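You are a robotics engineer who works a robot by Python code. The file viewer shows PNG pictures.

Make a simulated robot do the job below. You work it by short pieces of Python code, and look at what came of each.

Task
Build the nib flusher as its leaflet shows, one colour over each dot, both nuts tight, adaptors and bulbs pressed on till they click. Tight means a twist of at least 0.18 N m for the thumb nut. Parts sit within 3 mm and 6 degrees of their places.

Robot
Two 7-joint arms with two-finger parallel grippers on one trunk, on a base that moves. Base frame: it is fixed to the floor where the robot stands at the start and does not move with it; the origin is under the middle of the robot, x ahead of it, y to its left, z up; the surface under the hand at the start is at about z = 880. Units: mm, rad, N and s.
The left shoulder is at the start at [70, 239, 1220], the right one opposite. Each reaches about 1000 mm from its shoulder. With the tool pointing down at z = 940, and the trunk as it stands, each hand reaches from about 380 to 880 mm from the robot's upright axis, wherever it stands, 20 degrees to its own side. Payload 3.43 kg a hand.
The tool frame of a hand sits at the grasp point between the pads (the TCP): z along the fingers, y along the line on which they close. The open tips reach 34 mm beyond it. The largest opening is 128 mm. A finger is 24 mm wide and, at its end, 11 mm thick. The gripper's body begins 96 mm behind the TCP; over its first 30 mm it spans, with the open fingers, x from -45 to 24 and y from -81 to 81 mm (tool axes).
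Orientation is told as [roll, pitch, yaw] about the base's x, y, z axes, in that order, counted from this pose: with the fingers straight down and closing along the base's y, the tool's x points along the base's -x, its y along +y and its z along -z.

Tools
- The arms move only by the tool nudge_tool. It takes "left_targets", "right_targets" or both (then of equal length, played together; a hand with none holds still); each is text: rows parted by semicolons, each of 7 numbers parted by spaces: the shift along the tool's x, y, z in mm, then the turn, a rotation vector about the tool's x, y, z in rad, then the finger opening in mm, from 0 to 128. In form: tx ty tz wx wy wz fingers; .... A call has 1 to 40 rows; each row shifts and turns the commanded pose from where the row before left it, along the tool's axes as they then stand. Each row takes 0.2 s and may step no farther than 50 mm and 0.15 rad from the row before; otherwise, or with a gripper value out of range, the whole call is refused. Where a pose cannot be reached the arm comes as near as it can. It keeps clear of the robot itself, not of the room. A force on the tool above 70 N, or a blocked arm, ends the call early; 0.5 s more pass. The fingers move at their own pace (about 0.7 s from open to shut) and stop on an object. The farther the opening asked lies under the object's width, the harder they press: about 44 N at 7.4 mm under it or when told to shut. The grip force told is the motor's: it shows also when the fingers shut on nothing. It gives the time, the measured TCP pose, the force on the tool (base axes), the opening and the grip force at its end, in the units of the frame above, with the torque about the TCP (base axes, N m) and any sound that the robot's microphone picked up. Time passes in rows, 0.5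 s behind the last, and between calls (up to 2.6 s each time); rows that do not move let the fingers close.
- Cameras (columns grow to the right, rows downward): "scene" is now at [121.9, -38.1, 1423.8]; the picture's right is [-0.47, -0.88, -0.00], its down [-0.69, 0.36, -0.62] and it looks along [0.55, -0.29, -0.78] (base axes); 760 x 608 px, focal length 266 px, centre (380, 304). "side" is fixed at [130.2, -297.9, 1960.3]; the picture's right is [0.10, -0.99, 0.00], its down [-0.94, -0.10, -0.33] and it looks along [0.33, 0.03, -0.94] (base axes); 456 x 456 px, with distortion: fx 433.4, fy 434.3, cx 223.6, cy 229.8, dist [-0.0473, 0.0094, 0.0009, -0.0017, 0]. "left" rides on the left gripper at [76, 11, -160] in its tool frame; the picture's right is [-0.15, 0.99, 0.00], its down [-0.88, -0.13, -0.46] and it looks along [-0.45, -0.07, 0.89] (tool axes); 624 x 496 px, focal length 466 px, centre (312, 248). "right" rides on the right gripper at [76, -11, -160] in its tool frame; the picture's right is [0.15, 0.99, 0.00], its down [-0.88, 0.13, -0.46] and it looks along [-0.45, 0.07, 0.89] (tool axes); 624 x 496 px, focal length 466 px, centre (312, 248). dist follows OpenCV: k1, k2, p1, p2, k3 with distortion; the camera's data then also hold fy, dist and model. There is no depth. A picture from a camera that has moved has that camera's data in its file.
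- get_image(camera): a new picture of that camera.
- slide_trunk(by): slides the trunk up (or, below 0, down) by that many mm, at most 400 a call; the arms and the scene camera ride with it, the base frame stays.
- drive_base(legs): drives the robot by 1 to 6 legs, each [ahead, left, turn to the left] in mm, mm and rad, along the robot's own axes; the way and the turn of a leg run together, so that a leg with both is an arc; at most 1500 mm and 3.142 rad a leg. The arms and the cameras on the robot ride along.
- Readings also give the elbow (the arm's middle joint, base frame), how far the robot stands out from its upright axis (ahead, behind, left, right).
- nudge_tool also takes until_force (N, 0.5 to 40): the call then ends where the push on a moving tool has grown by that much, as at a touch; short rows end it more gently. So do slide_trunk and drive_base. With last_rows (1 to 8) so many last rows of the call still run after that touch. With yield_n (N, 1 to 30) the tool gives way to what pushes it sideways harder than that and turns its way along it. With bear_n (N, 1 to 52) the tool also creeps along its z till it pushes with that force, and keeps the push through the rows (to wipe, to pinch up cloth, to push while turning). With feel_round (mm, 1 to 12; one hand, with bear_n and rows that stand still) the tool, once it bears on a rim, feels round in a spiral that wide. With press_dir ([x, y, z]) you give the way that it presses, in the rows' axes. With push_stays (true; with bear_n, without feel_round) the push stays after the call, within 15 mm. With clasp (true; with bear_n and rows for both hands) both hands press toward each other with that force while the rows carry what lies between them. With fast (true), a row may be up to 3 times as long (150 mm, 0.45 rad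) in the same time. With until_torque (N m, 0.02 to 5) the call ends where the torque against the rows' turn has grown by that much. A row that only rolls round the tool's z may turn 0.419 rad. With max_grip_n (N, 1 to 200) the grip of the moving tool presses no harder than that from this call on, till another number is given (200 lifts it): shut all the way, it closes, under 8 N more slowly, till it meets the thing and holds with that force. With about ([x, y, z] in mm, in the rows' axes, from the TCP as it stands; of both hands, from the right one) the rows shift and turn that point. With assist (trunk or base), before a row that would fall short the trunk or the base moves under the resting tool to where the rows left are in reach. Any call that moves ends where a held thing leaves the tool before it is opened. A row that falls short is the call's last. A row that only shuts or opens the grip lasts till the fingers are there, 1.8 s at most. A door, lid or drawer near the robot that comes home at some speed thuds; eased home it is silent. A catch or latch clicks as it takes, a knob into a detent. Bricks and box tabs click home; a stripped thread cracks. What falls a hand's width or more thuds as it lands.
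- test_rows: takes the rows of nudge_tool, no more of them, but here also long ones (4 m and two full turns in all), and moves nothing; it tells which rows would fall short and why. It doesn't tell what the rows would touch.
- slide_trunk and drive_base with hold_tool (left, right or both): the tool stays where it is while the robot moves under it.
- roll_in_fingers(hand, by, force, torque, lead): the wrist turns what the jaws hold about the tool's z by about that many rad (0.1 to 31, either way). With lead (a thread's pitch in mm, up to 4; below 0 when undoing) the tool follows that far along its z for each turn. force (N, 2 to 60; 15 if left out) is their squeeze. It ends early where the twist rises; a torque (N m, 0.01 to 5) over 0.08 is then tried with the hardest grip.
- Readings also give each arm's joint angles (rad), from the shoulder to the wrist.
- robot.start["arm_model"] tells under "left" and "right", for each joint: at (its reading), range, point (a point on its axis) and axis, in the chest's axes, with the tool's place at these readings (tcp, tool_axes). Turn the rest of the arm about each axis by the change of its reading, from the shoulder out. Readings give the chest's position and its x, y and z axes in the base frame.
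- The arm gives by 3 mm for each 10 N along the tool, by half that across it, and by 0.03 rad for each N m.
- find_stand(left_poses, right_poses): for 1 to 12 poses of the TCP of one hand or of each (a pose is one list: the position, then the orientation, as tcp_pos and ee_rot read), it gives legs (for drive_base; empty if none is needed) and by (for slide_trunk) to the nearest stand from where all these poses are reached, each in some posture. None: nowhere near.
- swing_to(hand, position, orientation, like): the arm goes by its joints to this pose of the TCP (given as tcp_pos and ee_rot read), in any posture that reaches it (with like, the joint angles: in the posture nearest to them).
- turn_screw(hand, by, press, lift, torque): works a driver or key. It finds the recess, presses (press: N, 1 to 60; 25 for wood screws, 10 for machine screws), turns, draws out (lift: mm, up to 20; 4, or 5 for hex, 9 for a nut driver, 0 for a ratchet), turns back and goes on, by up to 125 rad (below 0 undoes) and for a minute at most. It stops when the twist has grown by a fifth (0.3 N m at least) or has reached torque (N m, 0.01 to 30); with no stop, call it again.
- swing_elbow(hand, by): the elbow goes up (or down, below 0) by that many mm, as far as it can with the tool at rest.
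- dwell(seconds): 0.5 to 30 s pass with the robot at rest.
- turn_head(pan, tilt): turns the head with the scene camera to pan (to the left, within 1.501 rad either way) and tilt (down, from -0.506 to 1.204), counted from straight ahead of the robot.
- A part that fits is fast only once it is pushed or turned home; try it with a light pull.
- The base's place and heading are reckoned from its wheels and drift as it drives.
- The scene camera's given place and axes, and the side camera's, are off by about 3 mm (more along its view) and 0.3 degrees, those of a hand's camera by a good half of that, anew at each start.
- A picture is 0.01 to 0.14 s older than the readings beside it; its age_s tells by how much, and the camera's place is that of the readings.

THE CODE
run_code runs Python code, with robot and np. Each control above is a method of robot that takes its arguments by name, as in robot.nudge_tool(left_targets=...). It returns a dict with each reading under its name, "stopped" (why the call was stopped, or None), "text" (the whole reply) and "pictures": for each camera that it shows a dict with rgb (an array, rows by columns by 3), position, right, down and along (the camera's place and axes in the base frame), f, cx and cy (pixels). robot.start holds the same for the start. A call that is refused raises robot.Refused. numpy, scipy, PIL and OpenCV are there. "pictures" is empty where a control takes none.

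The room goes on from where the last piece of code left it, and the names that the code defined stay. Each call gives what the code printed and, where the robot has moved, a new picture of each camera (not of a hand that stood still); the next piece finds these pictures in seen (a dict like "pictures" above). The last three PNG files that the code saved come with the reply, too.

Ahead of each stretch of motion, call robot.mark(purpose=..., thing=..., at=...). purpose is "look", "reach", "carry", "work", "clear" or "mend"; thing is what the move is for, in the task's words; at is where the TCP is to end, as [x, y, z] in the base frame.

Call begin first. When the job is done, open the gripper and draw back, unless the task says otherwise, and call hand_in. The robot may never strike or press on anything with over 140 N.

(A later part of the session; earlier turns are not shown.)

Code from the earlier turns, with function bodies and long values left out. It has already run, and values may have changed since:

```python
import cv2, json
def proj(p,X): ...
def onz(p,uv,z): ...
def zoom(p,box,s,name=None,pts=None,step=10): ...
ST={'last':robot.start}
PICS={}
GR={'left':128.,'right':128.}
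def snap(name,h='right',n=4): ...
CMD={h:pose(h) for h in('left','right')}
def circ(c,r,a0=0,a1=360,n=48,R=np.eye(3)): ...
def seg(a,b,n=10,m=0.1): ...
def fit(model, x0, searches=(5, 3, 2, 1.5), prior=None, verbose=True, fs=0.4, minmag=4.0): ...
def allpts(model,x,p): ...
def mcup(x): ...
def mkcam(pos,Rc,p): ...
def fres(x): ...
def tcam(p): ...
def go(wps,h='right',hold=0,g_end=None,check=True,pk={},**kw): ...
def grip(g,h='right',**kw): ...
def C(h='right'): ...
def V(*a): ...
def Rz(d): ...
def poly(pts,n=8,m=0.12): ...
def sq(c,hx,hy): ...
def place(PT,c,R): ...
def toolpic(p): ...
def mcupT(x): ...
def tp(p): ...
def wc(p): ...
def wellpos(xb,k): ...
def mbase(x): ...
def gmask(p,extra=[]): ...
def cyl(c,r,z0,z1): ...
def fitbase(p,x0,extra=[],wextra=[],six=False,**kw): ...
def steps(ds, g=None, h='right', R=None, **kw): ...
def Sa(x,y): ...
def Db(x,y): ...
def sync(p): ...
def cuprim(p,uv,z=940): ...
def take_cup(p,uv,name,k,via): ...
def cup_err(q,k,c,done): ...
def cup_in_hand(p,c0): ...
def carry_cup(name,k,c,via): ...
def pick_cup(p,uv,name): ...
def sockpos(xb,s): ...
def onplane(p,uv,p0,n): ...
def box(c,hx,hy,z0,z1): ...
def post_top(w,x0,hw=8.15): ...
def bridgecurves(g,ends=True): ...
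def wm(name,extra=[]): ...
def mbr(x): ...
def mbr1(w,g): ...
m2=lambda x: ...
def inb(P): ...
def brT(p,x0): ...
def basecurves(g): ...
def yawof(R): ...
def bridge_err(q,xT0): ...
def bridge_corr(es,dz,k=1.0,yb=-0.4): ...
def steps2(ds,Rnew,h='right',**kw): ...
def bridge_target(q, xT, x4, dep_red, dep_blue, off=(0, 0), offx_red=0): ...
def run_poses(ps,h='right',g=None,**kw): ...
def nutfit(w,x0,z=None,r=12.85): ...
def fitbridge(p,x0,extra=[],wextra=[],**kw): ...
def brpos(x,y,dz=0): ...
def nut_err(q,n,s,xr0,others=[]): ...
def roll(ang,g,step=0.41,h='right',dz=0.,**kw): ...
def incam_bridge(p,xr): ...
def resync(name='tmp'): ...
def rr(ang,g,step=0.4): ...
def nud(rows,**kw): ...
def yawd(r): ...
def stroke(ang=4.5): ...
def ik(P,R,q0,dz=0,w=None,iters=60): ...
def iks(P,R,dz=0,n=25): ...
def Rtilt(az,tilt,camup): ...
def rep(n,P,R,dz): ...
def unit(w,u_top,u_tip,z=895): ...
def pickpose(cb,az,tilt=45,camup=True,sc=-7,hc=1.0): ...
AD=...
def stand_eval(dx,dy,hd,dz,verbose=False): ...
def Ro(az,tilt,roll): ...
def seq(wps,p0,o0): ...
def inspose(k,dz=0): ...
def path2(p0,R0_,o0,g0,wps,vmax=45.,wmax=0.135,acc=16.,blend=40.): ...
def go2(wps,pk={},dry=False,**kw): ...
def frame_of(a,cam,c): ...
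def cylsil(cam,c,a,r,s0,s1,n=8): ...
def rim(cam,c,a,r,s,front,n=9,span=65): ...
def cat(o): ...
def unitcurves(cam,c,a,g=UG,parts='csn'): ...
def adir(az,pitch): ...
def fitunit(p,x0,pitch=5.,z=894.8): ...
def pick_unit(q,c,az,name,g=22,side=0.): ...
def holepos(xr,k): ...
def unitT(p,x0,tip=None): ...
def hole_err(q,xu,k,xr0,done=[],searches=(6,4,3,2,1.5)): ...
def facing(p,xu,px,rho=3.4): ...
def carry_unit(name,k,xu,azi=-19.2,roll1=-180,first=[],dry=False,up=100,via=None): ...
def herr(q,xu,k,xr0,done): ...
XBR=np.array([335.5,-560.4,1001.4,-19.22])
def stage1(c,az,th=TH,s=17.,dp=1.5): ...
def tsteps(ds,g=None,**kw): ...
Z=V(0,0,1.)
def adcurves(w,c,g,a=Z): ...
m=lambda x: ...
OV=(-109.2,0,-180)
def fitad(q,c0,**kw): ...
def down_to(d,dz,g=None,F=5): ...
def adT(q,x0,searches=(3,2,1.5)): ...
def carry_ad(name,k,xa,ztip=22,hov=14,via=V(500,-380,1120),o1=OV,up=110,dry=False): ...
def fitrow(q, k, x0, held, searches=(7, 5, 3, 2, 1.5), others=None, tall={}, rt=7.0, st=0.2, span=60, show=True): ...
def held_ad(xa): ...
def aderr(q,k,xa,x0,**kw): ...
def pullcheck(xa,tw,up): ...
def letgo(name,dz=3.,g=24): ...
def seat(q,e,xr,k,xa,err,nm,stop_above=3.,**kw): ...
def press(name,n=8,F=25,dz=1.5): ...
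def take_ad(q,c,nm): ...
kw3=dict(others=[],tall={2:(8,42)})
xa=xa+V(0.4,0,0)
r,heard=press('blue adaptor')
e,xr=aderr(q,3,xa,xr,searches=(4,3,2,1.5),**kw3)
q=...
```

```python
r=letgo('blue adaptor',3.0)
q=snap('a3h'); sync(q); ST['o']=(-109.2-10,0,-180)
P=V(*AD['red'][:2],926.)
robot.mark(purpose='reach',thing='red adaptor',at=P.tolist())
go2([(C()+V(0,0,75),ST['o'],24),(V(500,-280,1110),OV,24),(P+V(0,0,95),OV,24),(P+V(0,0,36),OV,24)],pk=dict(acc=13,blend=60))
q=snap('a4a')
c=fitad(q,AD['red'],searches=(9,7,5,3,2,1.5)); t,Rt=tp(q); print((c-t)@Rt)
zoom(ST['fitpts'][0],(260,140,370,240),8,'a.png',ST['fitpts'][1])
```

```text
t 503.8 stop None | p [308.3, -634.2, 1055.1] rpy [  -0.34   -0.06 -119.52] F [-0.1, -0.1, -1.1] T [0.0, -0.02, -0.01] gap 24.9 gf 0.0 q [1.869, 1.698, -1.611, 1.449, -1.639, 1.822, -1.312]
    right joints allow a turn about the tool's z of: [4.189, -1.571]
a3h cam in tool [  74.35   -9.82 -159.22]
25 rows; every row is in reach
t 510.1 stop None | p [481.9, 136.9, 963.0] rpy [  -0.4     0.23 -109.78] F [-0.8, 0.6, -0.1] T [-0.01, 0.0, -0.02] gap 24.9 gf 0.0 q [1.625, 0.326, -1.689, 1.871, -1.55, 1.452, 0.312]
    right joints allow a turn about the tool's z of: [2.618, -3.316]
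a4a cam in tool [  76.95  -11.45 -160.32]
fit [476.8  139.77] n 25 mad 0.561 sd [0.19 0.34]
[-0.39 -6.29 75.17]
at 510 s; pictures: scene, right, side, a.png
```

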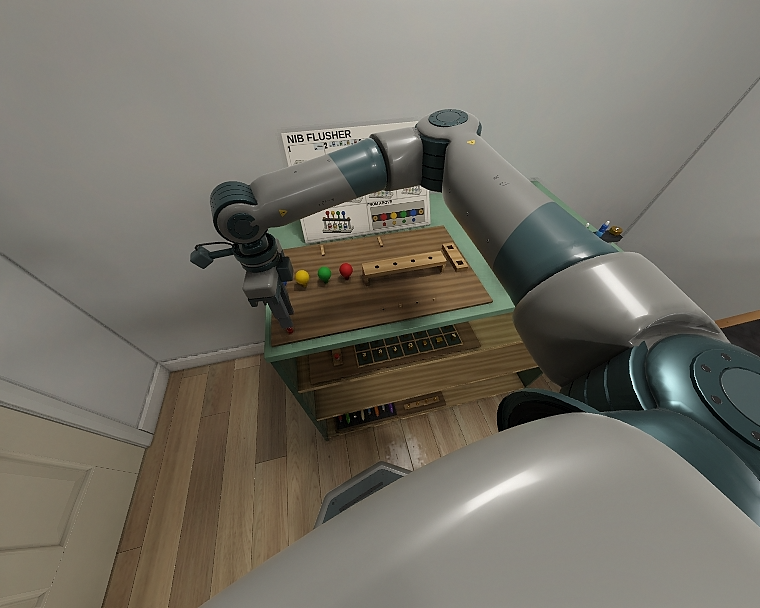

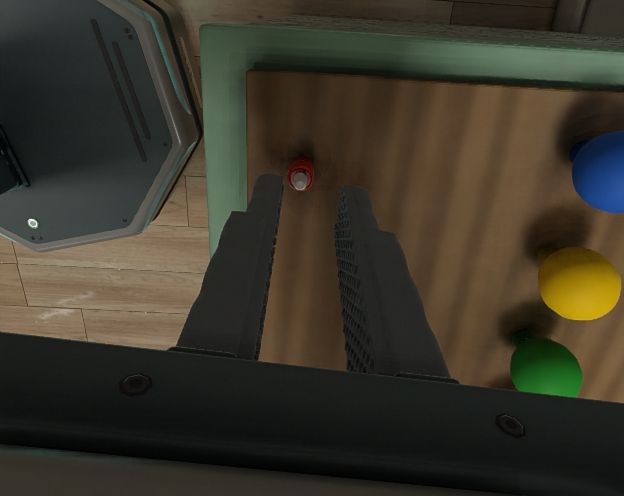

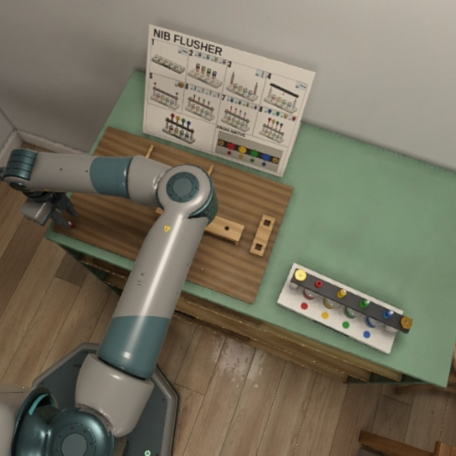

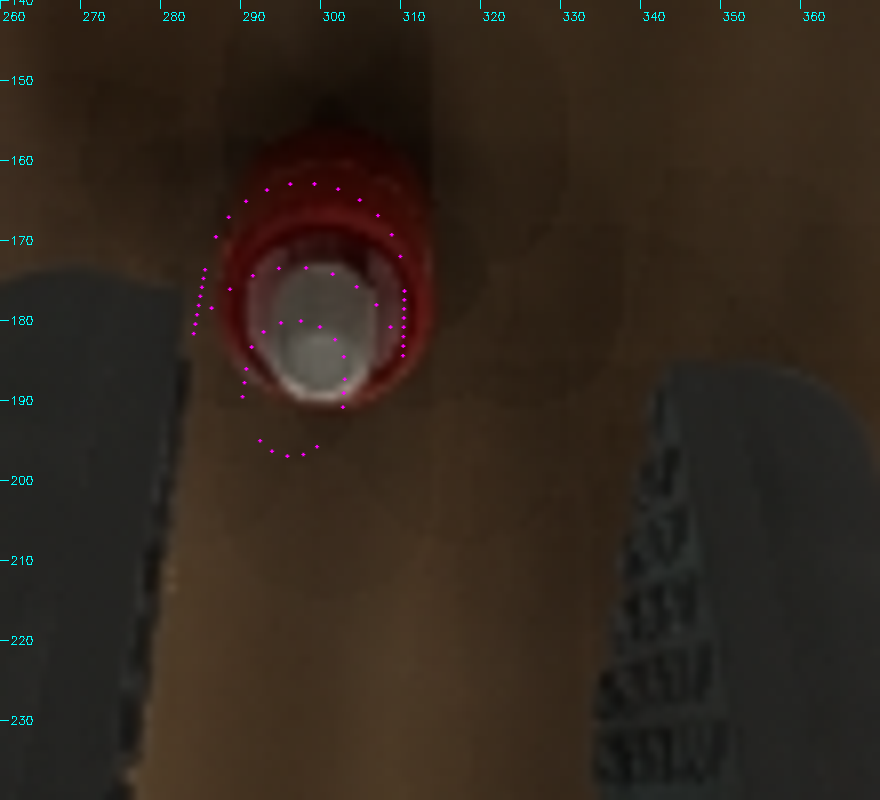

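```python
c=fitad(q,onz(wc(q),(300.8,178.5),905.6),searches=(3,2,1.5)); t,Rt=tp(q); print((c-t)@Rt)
def take_ad(q,c,nm):
    t,Rt=tp(q); d=(c-t)@Rt
    r=down_to(d,d[2]-38,g=24)
    q=snap(nm+'b'); t,Rt=tp(q); best=None
    for dx in(-2,0,2):
        for dy in(-2,0,2):
            cc=fitad(q,t+Rt@V(dx-1,dy,38),searches=(3,2,1.5),verbose=False); w,P_=ST['fitpts']; e_,nr,ok=ST['obs'][0]
            sc=(ok&(np.abs(((proj(w,P_)-e_)*nr).sum(1))<0.6)).sum()
            if best is None or sc>best[0]: best=(sc,cc,ST['fitpts'])
    c=best[1]; xa=(c-t)@Rt; print(best[0],xa)
    zoom(best[2][0],(260,150,370,250),5,'c.png',best[2][1])
    if r['stopped'] or abs(xa[1])>1.8 or abs(xa[0])>4: raise RuntimeError('look')
    r=grip(0,max_grip_n=40); q=snap(nm+'c'); xa=adT(q,V(xa[0],0,xa[2])); sync(q); return xa
xa=take_ad(q,c,'a4')
q=carry_ad('red adaptor',0,xa,via=V(500,-200,1110),up=120)
xa=adT(q,xa)+V(0.3,0,0)
zoom(toolpic(q),(260,150,370,250),8,'b.png',ST['upts'])
kw0=dict(others=[],tall={})
e,xr=aderr(q,0,xa,XBR,**kw0)
zoom(ST['fitpts'][0],(230,20,420,310),4,'a.png',ST['fitpts'][1])
```

```text
fit [479.25 142.66] n 35 mad 0.381 sd [0.09 0.21]
[ 3.15 -4.95 75.17]
t 512.2 stop None | p [480.6, 143.4, 925.4] rpy [  -0.4     0.23 -109.78] F [0.1, -0.4, 0.4] T [0.0, 0.02, -0.01] gap 24.9 gf 0.0 q [1.569, 0.311, -1.724, 1.862, -1.614, 1.417, 0.328]
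    right joints allow a turn about the tool's z of: [2.618, -3.316]
a4b cam in tool [  73.49  -13.39 -160.12]
30 [-0.82 -0.21 37.29]
t 512.7 stop None | p [480.3, 143.9, 925.4] rpy [  -0.4     0.11 -109.26] F [0.2, 0.1, -1.3] T [0.01, -0.02, 0.01] gap 11.7 gf 43.7 q [1.569, 0.309, -1.724, 1.861, -1.614, 1.419, 0.319]
    right joints allow a turn about the tool's z of: [2.618, -3.316]
a4c cam in tool [  74.22  -12.43 -159.77]
fit [-0.95 -0.11] n 30 mad 0.297 sd [0.08 0.11]
22 rows; every row is in reach
t 518.4 stop None | p [360.6, -481.8, 1074.1] rpy [  -0.4     0.11 -109.26] F [0.4, -0.1, -1.1] T [0.0, -0.01, 0.02] gap 11.6 gf 44.2 q [1.754, 1.611, -1.489, 1.822, -1.506, 1.833, -1.016]
    right joints allow a turn about the tool's z of: [4.014, -1.92]
red adaptor_h cam in tool [  75.51  -10.88 -160.38]
fit [-0.92  0.03] n 30 mad 0.187 sd [0.05 0.05]
fit [ 336.29 -560.49 1001.02  -19.28   -0.41   -0.1 ] n 70 mad 0.151 sd [0.19 0.09 0.24 0.1  0.09 0.08]
nipple tip - adaptor bottom [  1.4   -1.68 -13.79] tool [-1.17  1.97 13.77] lean [-0.3   0.29]
at 518 s; pictures: scene, right, side, c.png, b.png, a.png
```

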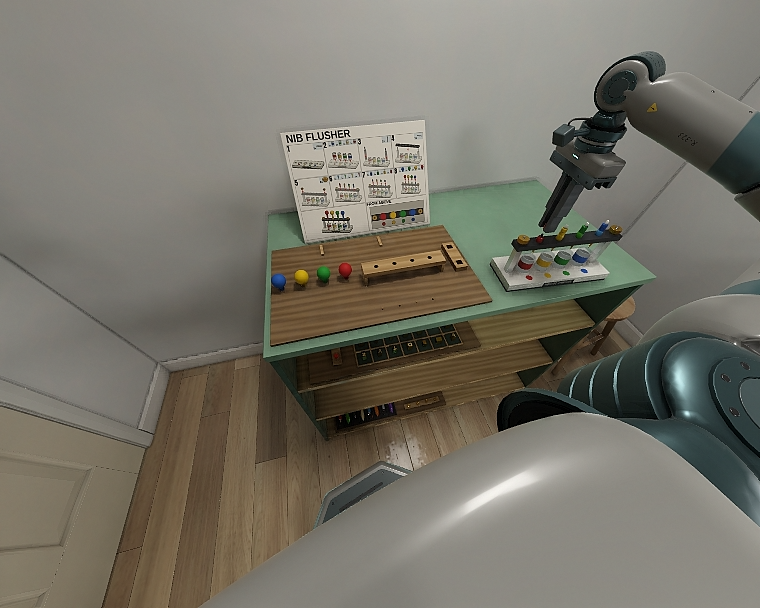

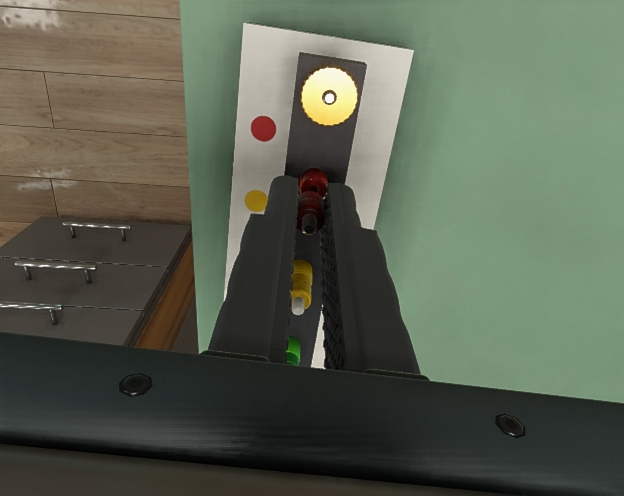

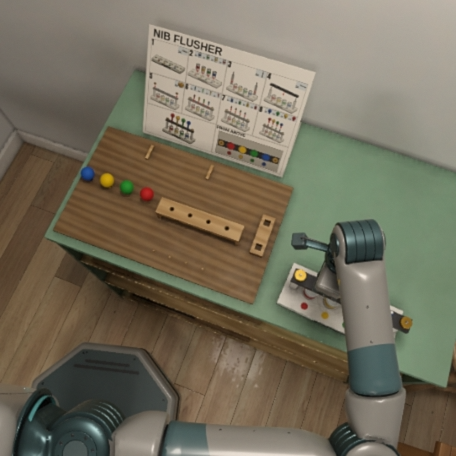

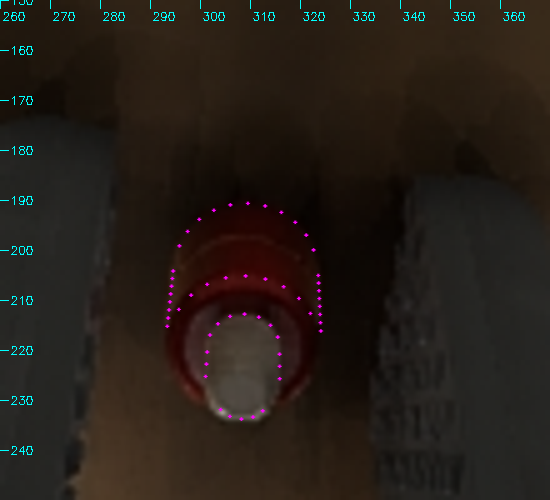

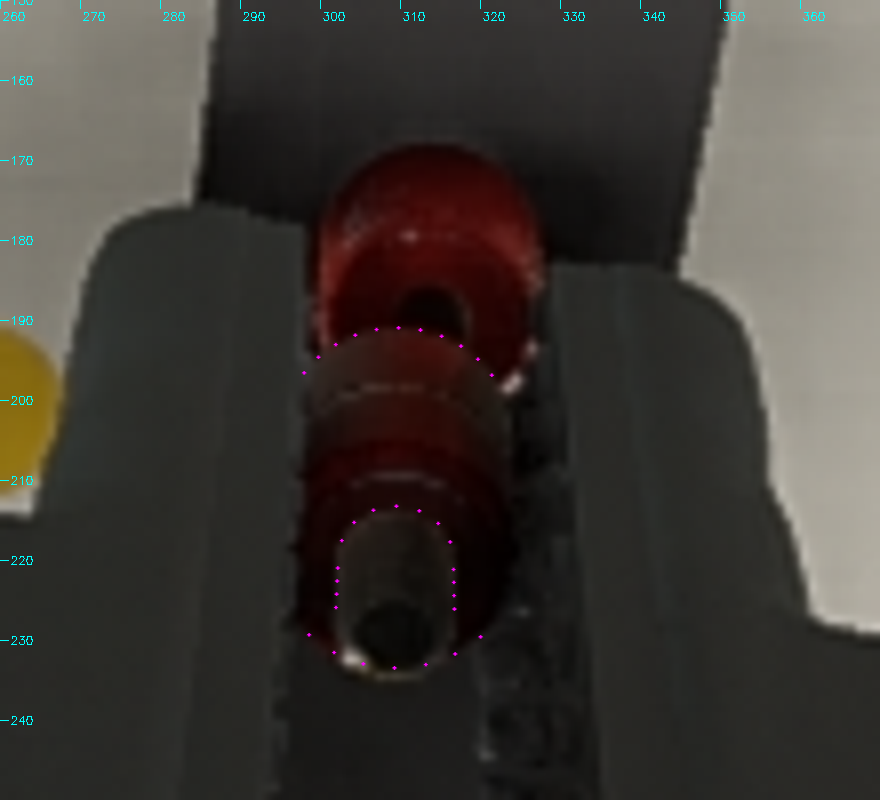

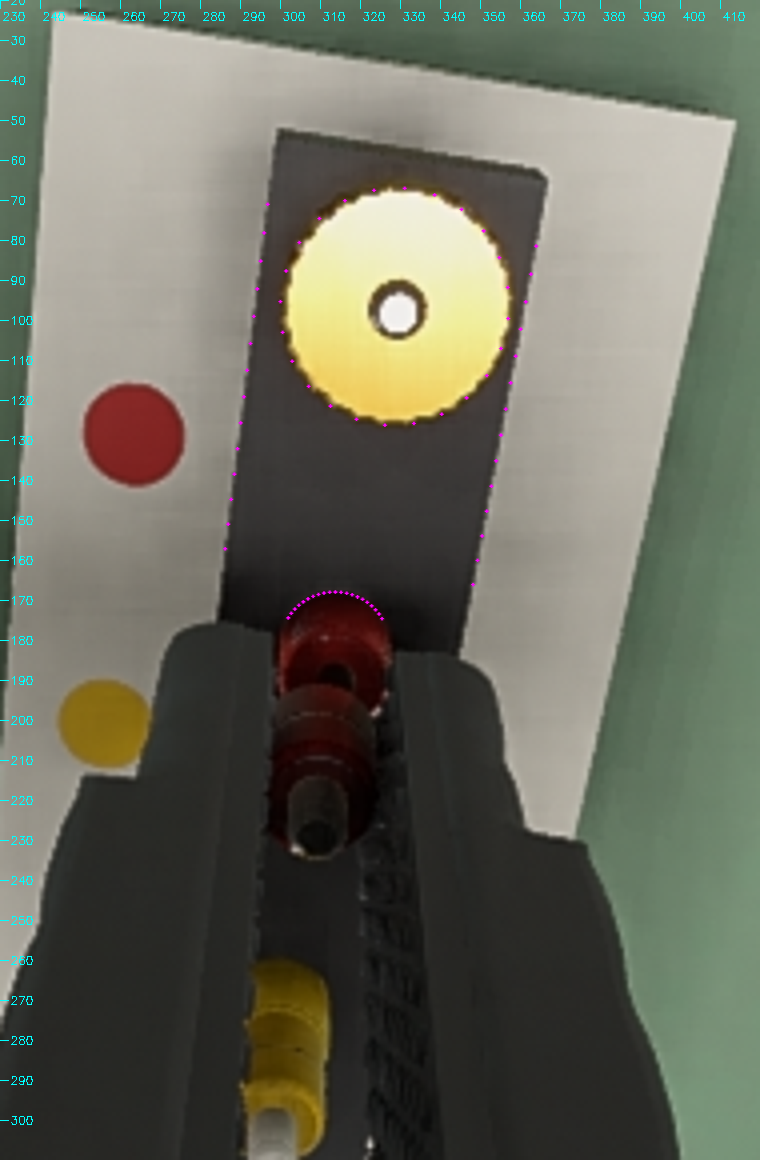

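```python
q,e,xr=seat(q,e,xr,0,xa,aderr,'a4',**kw0)
zoom(ST['fitpts'][0],(260,150,370,250),8,'a.png',ST['fitpts'][1])
```

```text
t 519.6 stop None | p [362.0, -482.4, 1063.2] rpy [  -0.4     0.11 -109.26] F [0.2, 0.9, -0.5] T [0.0, -0.02, -0.01] gap 11.6 gf 44.3 q [1.737, 1.614, -1.501, 1.824, -1.513, 1.805, -1.019]
    right joints allow a turn about the tool's z of: [4.014, -1.92]
a4d cam in tool [  75.23  -10.78 -160.78]
fit [ 336.45 -561.1  1000.82  -19.25   -0.22    0.13] n 64 mad 0.159 sd [0.19 0.1  0.28 0.1  0.12 0.1 ]
nipple tip - adaptor bottom [ 0.57 -1.05 -3.55] tool [-0.81  0.91  3.54] lean [-0.41  0.27]
t 521.6 stop stopped in row 7 (right hand): the force on the tool changed by as much as was asked; the commanded pose now lies on the row's line, as far along as the tool got | p [362.0, -483.7, 1058.2] rpy [  -0.4     0.23 -109.26] F [-0.5, -0.1, -0.2] T [0.0, 0.0, 0.02] gap 11.6 gf 44.1 q [1.723, 1.618, -1.504, 1.824, -1.517, 1.787, -1.023]
    right joints allow a turn about the tool's z of: [4.014, -1.92] | stopped in row 7 (right hand): the force on the tool changed by as much as was asked; the commanded pose now lies on the row's line, as far along as the tool got
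a4e cam in tool [  75.87  -10.46 -159.23]
fit [ 336.4  -561.66 1001.09  -19.2    -0.37    0.11] n 59 mad 0.125 sd [0.15 0.07 0.18 0.08 0.09 0.08]
nipple tip - adaptor bottom [ 0.08 -0.38  3.07] tool [-0.33  0.17 -3.07] lean [-0.44  0.23]
at 522 s; pictures: scene, right, side, a.png
```

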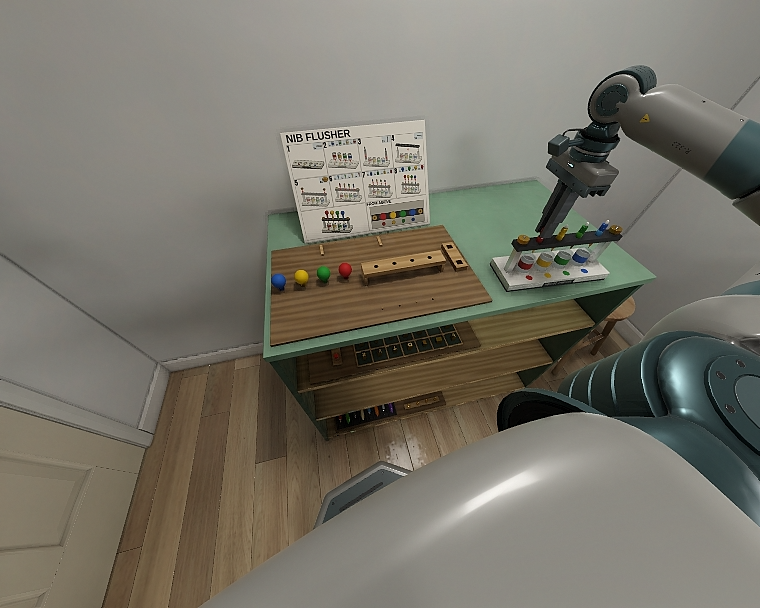

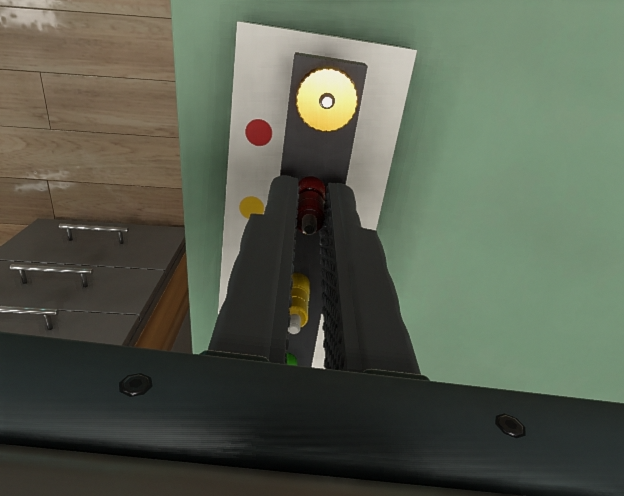

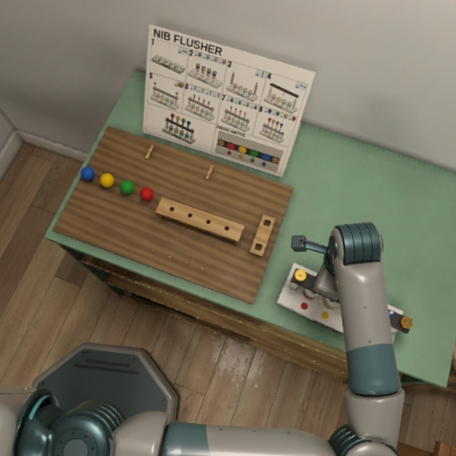

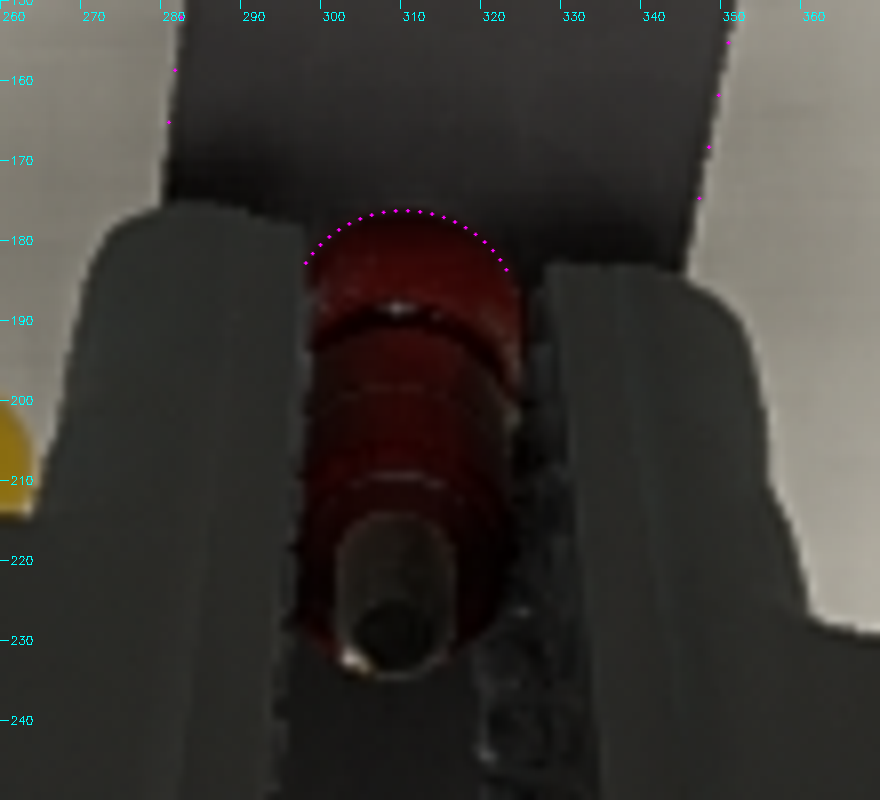

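```python
r,heard=press('red adaptor')
q=snap('a4f'); e,xr=aderr(q,0,xa,xr,searches=(4,3,2,1.5),**kw0)
if heard:
    r=pullcheck(xa,-13,tp(q)[0][2]-CMD['right'][0][2]+3)
    q2=snap('a4g')
    from PIL import Image
    Image.fromarray(np.hstack([cv2.resize(np.asarray(p_['rgb'])[150:250,260:370].astype(np.uint8),None,fx=5,fy=5,interpolation=cv2.INTER_CUBIC) for p_ in(q,q2)])).save('a.png')
zoom(PICS['u3a'],(20,0,300,215),4,'b.png')
zoom(PICS['u1a'],(0,0,624,200),2,'c.png',step=20)
```

```text
t 523.4 stop None | p [360.5, -483.5, 1051.9] rpy [  -0.06    0.23 -109.26] F [1.6, -1.1, 11.8] T [-0.06, -0.01, -0.01] gap 11.6 gf 44.1 q [1.709, 1.625, -1.51, 1.829, -1.522, 1.765, -1.025]
    right joints allow a turn about the tool's z of: [4.014, -1.92] | heard: snap
a4f cam in tool [  76.13  -11.18 -159.39]
fit [ 335.04 -560.49 1000.21  -19.3    -0.41    0.09] n 64 mad 0.19 sd [0.26 0.12 0.36 0.14 0.15 0.12]
nipple tip - adaptor bottom [ 0.21 -0.33  8.53] tool [-0.21  0.3  -8.53] lean [0.06 0.24]
t 524.9 stop None | p [361.1, -482.5, 1054.2] rpy [  -0.17    0.29 -122.38] F [0.1, 0.6, -0.2] T [-0.01, -0.03, -0.01] gap 11.6 gf 43.7 q [1.698, 1.625, -1.491, 1.831, -1.518, 1.772, -0.794]
    right joints allow a turn about the tool's z of: [3.665, -2.094]
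a4g cam in tool [  74.15  -10.29 -159.2 ]
at 525 s; pictures: scene, right, side, a.png, b.png, c.png
```

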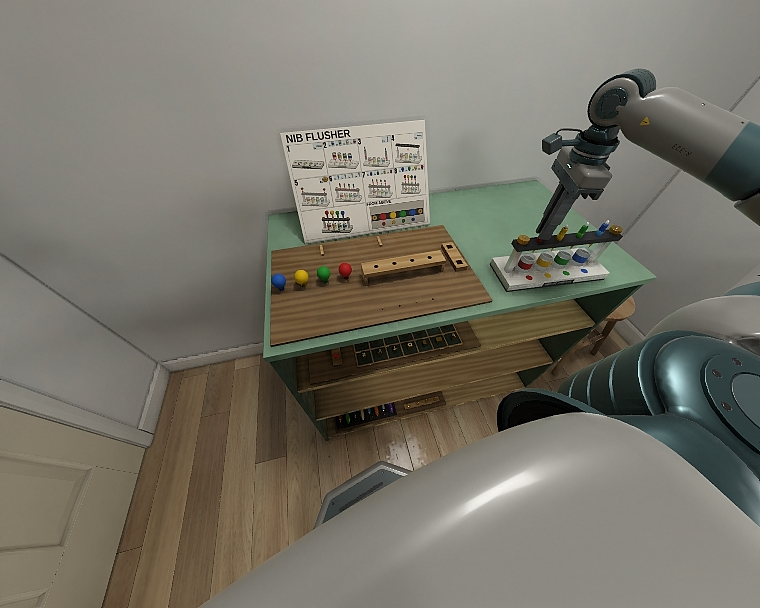

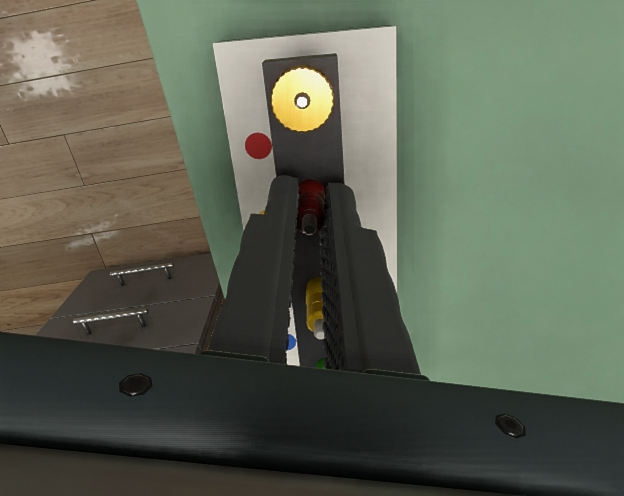

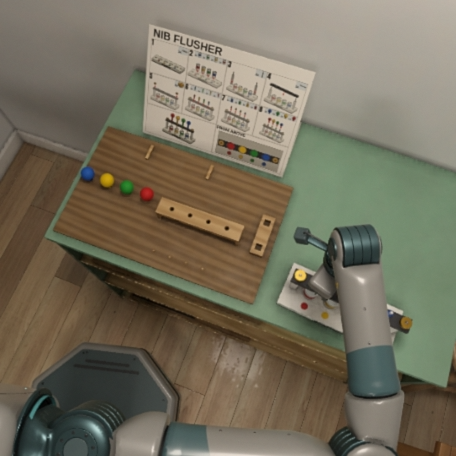

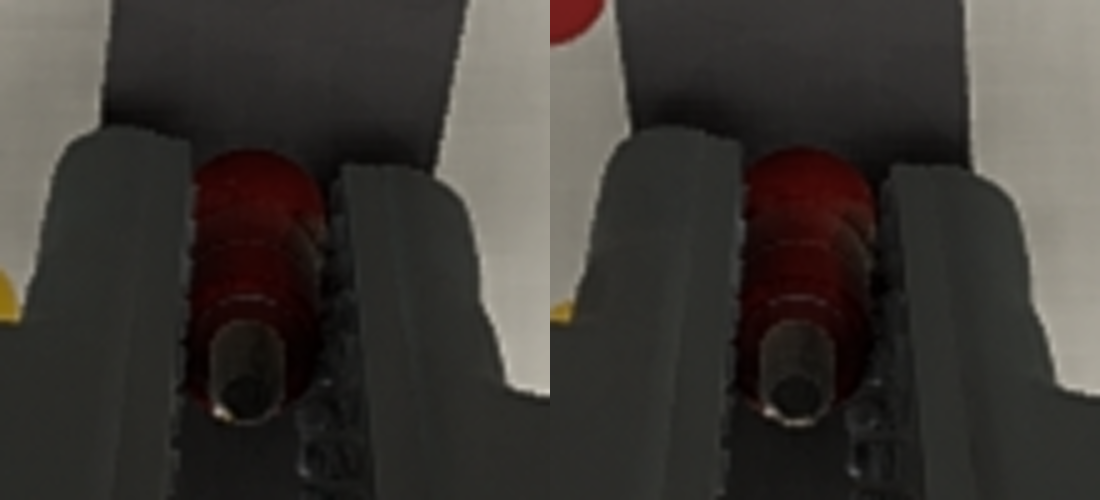

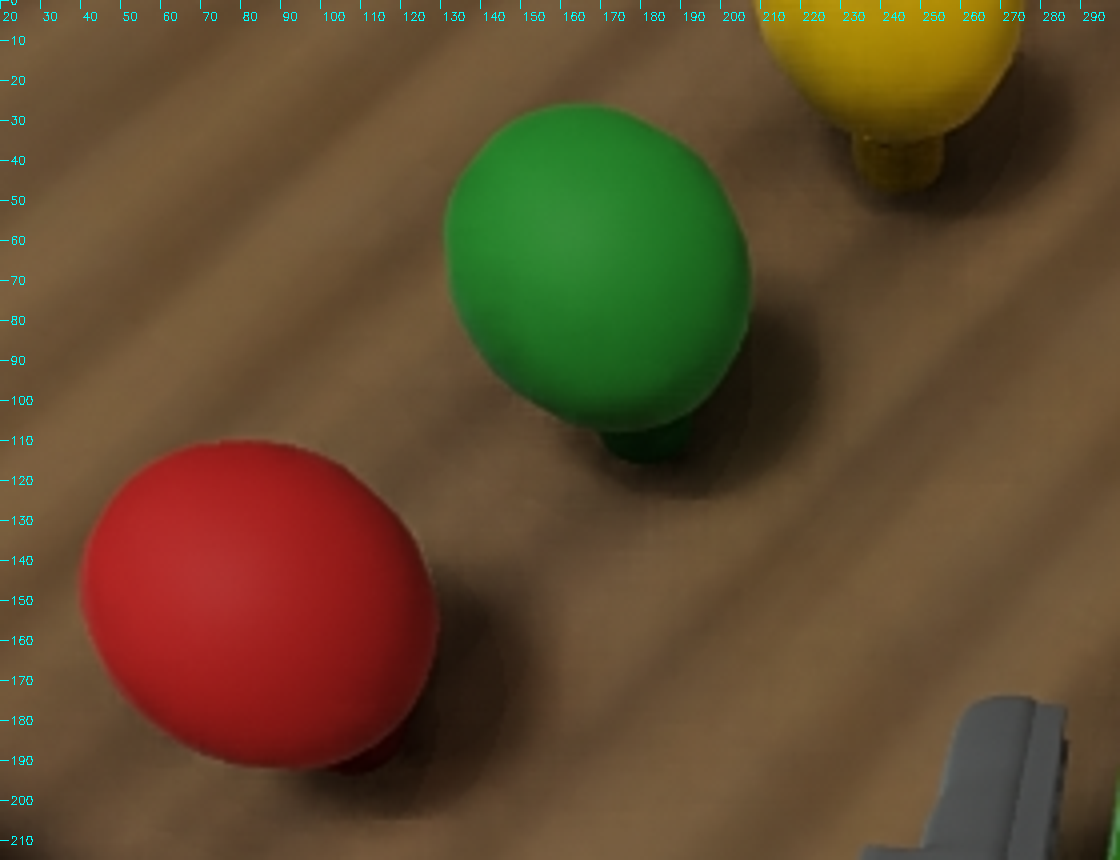

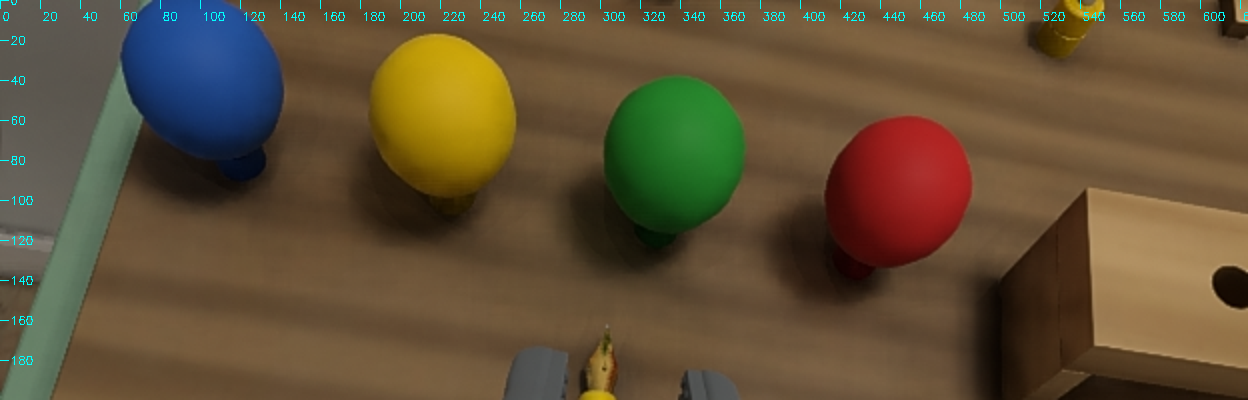

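```python
def ellsil(w,c,a,b,ax=Z,n=48,a0=0,a1=360):
    ax=np.asarray(ax,float); S=a*np.eye(3)+(b-a)*np.outer(ax,ax); e=np.linalg.solve(S,np.asarray(w['position'])-c); d=np.linalg.norm(e); v=e/d
    up=ax-(ax@v)*v; up/=np.linalg.norm(up); u=np.cross(up,v); t=np.radians(np.linspace(a0,a1,n,endpoint=(a1-a0)<360))[:,None]
    P=v/d+np.sqrt(1-1/d**2)*(np.cos(t)*up+np.sin(t)*u); T=-np.sin(t)*up+np.cos(t)*u
    return c+P@S,T@S
names=['red','green','yellow','blue']
W={k_:wc(PICS[k_]) for k_ in('u1a','u3a','a3a','a4a')}
for k_ in W: W[k_]['mask']=gmask(PICS[k_])
cen={'u1a':{'red':(448.5,95.5),'green':(336.5,77),'yellow':(221,57.5),'blue':(101,39)},'u3a':{'red':(85,151),'green':(169.5,66.5)},'a3a':{'yellow':(44,261)},'a4a':{'yellow':(579,283)}}
neck={'u1a':{'red':(427,130),'green':(327.5,115),'yellow':(225.5,98),'blue':(121,81)},'u3a':{'green':(181,105),'yellow':(244.5,38)}}
for k_ in cen:
    for n_,p in cen[k_].items(): print(k_,n_,onz(W[k_],p,922).round(1), onz(W[k_],neck[k_][n_],888).round(1) if n_ in neck.get(k_,{}) else '')
items=[(k_,n_) for k_ in cen for n_ in cen[k_]]
def m(x):
    o=[]
    for i,(k_,n_) in enumerate(items):
        c=V(x[4+2*i],x[5+2*i],x[0]); cs=[ellsil(W[k_],c,x[1],x[2],n=40,a0=-150,a1=150)]
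        if n_ in neck.get(k_,{}): cs.append(rim(W[k_],V(c[0],c[1],888),Z,x[3],0.2,True,13,80))
        o.append((W[k_],cat(cs),0))
    return o
x0=[922,17.5,21,6.5]
for k_,n_ in items: x0+=list(onz(W[k_],cen[k_][n_],922)[:2])
x=fit(m,x0,searches=(7,5,3,2,1.5),minmag=3); XBU=x
zoom(W['u1a'],(40,0,500,160),3,'a.png',allpts(m,x,W['u1a']),step=20); zoom(W['u3a'],(20,0,300,215),4,'b.png',allpts(m,x,W['u3a']))
```

```text
u1a red [578.7 -47.1 922. ] [579.4 -47.7 888. ]
u1a green [593.2   9.4 922. ] [593.4   9.3 888. ]
u1a yellow [608.   65.8 922. ] [608.5  66.  888. ]
u1a blue [621.9 122.6 922. ] [623.3 122.5 888. ]
u3a red [575.9 -45.4 922. ] 
u3a green [590.4  11.2 922. ] [589.7  12.5 888. ]
a3a yellow [606.   67.6 922. ] 
a4a yellow [605.9  68.1 922. ] 
fit [920.    17.92  19.73   6.46 579.15 -47.66 593.92   8.88 608.76  65.56 623.33 122.33 575.84 -44.94 590.38  11.72 605.38  66.28 606.2   66.51] n 364 mad 0.208 sd [0.15 0.02 0.09 0.08 0.11 0.09 0.12 0.06 0.13 0.05 0.13 0.06 0.1  0.07 0.09 0.11 0.13 0.08 0.09 0.12]
at 525 s; pictures: a.png, b.png
```

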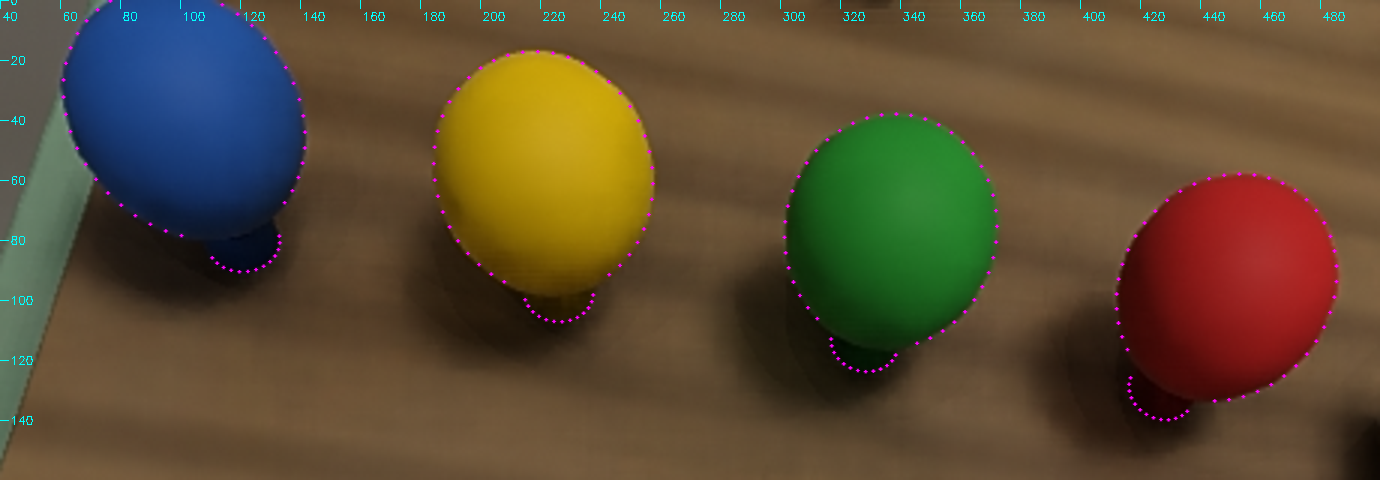

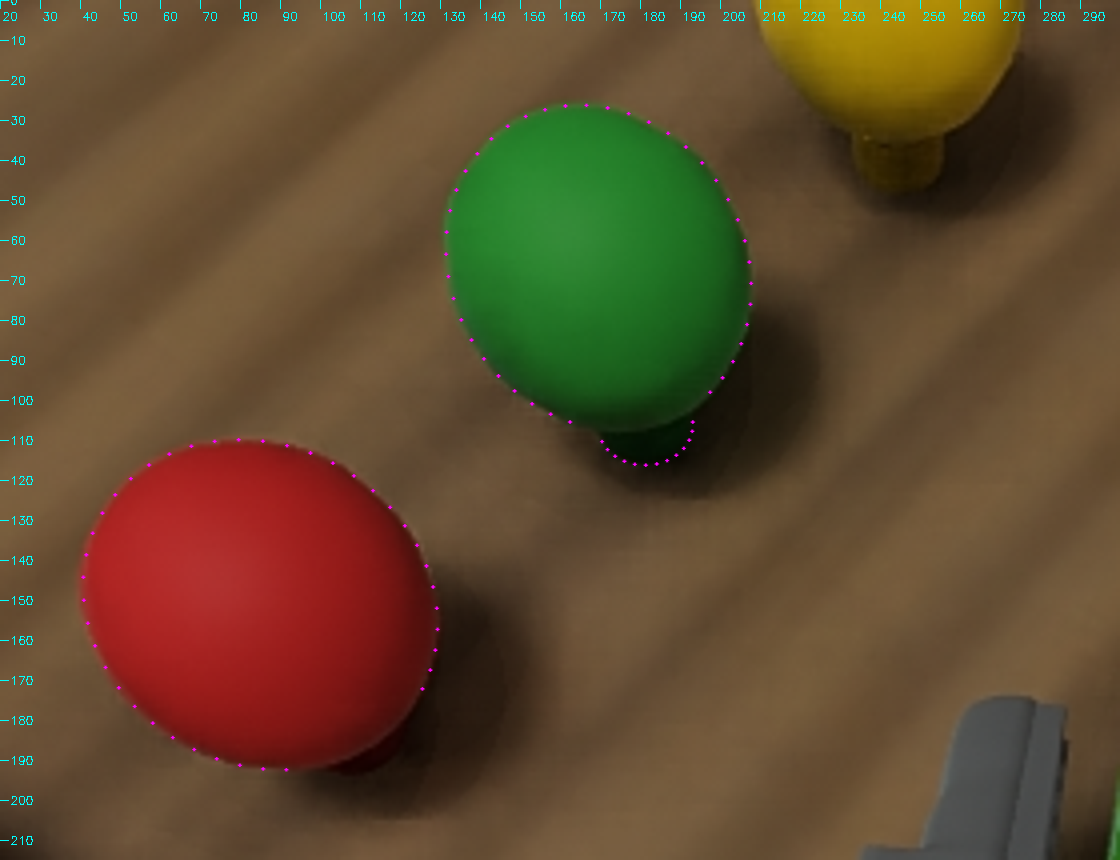

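```python
r=letgo('red adaptor',2.6)
q=snap('a4h'); sync(q); ST['o']=(-109.2-13,0,-180)
BU={'yellow':V(605.8,66.4,920),'green':V(591.1,9.8,920),'red':V(576.5,-46.9,920),'blue':V(620.4,123,920)}
OB=(-109.2,12,-180); RB=Ro(*OB); GB=V(0,0,22.)
def reach_bulb(nm,via,up=75):
    P=BU[nm]-RB@GB
    robot.mark(purpose='reach',thing=nm+' bulb',at=P.tolist())
    go2([(C()+V(0,0,up),ST['o'],GR['right']),(via,OB,50),(P+V(0,0,105),OB,50),(P+V(0,0,45),OB,50)],pk=dict(acc=13,blend=50))
    return snap(nm+'_ba')
def bulbcurves(w,c,ax=Z,span=70,nk=60):
    return cat([ellsil(w,c,17.92,19.73,ax,n=21,a0=-span,a1=span),ellsil(w,c,17.92,19.73,ax,n=21,a0=180-span,a1=180+span),rim(w,c-32*ax,ax,6.46,0.2,True,13,nk)])
def colormask(q,nm):
    h=cv2.cvtColor(np.clip(np.asarray(q['rgb']),0,255).astype(np.uint8),cv2.COLOR_RGB2HSV).astype(int); H,S_,V_=h[...,0],h[...,1],h[...,2]
    lo,hi={'red':(-8,6),'yellow':(19,32),'green':(45,80),'blue':(100,125)}[nm]
    Hh=np.where(H>150,H-180,H); return (Hh>=lo)&(Hh<=hi)&(S_>150)&(V_>20)
def fitbulb(q,c0,nm):
    w=wc(q); w['mask']=gmask(q); best=None
    m=lambda x:[(w,bulbcurves(w,V(x[0],x[1],920.),span=85),0)]
    for dx in(-4,0,4):
        for dy in(-4,0,4):
            x=fit(m,[c0[0]+dx,c0[1]+dy],searches=(6,4,2,1.5),verbose=False,minmag=3); P_=allpts(m,x,w); e_,nr,ok=ST['obs'][0]
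            sc=(ok&(np.abs(((proj(w,P_)-e_)*nr).sum(1))<0.7)).sum()
            if best is None or sc>best[0]: best=(sc,x,P_)
    ST['fitpts']=(w,best[2]); c=V(*best[1],920.); t,Rt=tp(q); print('bulb',best[0],c.round(2),'tool',((c-t)@Rt).round(2)); return c
q=reach_bulb('blue',V(520,-200,1100),up=60)
c=fitbulb(q,BU['blue'],'blue')
zoom(ST['fitpts'][0],(230,90,400,250),6,'a.png',ST['fitpts'][1])
```

```text
t 525.9 stop None | p [361.3, -483.8, 1051.0] rpy [  -0.23   -0.17 -122.61] F [0.7, -0.1, 0.1] T [-0.02, -0.01, -0.04] gap 24.4 gf 0.1 q [1.693, 1.623, -1.494, 1.831, -1.525, 1.768, -0.792]
    right joints allow a turn about the tool's z of: [3.665, -2.094]
a4h cam in tool [  74.32  -10.28 -160.58]
22 rows; every row is in reach
t 531.4 stop None | p [623.4, 128.4, 986.0] rpy [  -0.29  -11.97 -109.61] F [0.3, -0.1, 0.6] T [0.02, 0.02, -0.01] gap 49.6 gf 0.1 q [1.66, 0.112, -1.735, 1.199, -1.461, 1.663, -0.155]
    right joints allow a turn about the tool's z of: [3.142, -2.793]
blue_ba cam in tool [  75.14  -10.2  -160.64]
bulb 45 [620.52 122.15 920.  ] tool [ 7.42 -2.23 66.33]
at 531 s; pictures: scene, right, side, a.png
```

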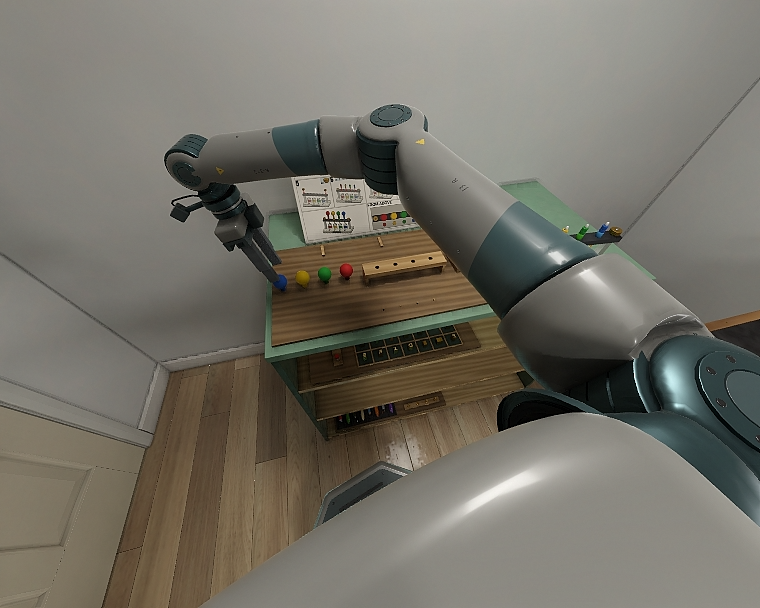

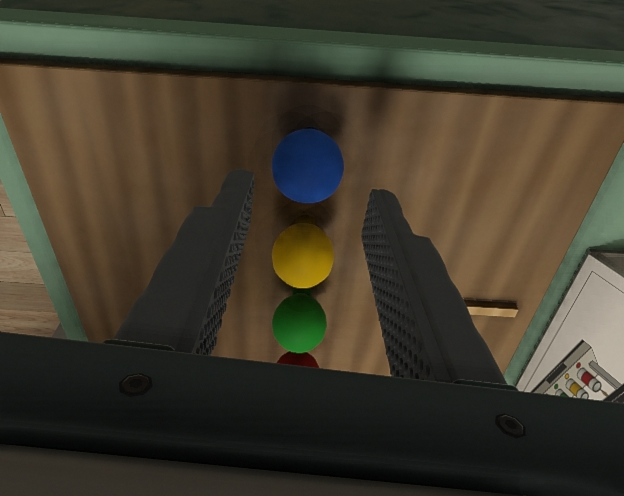

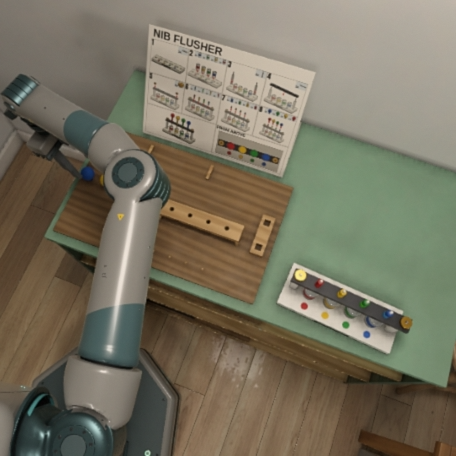

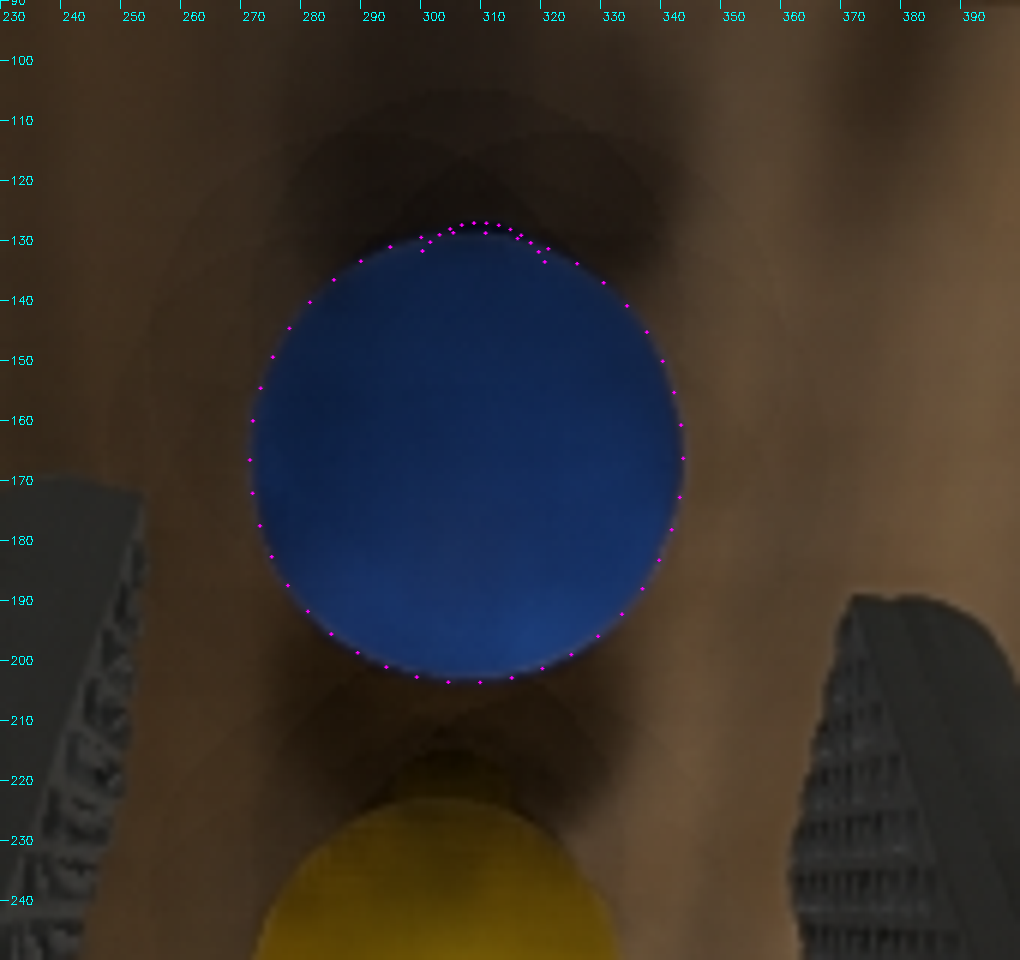

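```python
def down_bulb(q,c,nm):
    t,Rt=tp(q); d=(c-t)@Rt-GB; dw=Rt@d; n=5
    fr=np.array([0.45,0.35,0.15,0.05,0]); fz=np.array([0.2,0.3,0.25,0.17,0.08])
    r=steps([(dw[0]*a,dw[1]*a,dw[2]*b) for a,b in zip(fr,fz)],g=44)
    q=snap(nm+'_bb'); c=fitbulb(q,c,nm); return q,c
q,c=down_bulb(q,c,'blue')
zoom(ST['fitpts'][0],(230,130,400,290),6,'a.png',ST['fitpts'][1])
```

```text
t 533.0 stop None | p [621.0, 126.4, 940.5] rpy [  -0.29  -11.97 -109.61] F [-0.5, 0.5, 0.3] T [0.0, 0.0, -0.01] gap 43.7 gf 0.0 q [1.6, 0.112, -1.763, 1.204, -1.501, 1.611, -0.143]
    right joints allow a turn about the tool's z of: [3.142, -2.793]
blue_bb cam in tool [  75.42  -11.54 -161.61]
bulb 47 [619.57 121.82 920.  ] tool [-0.2   0.04 22.38]
at 533 s; pictures: scene, right, side, a.png
```

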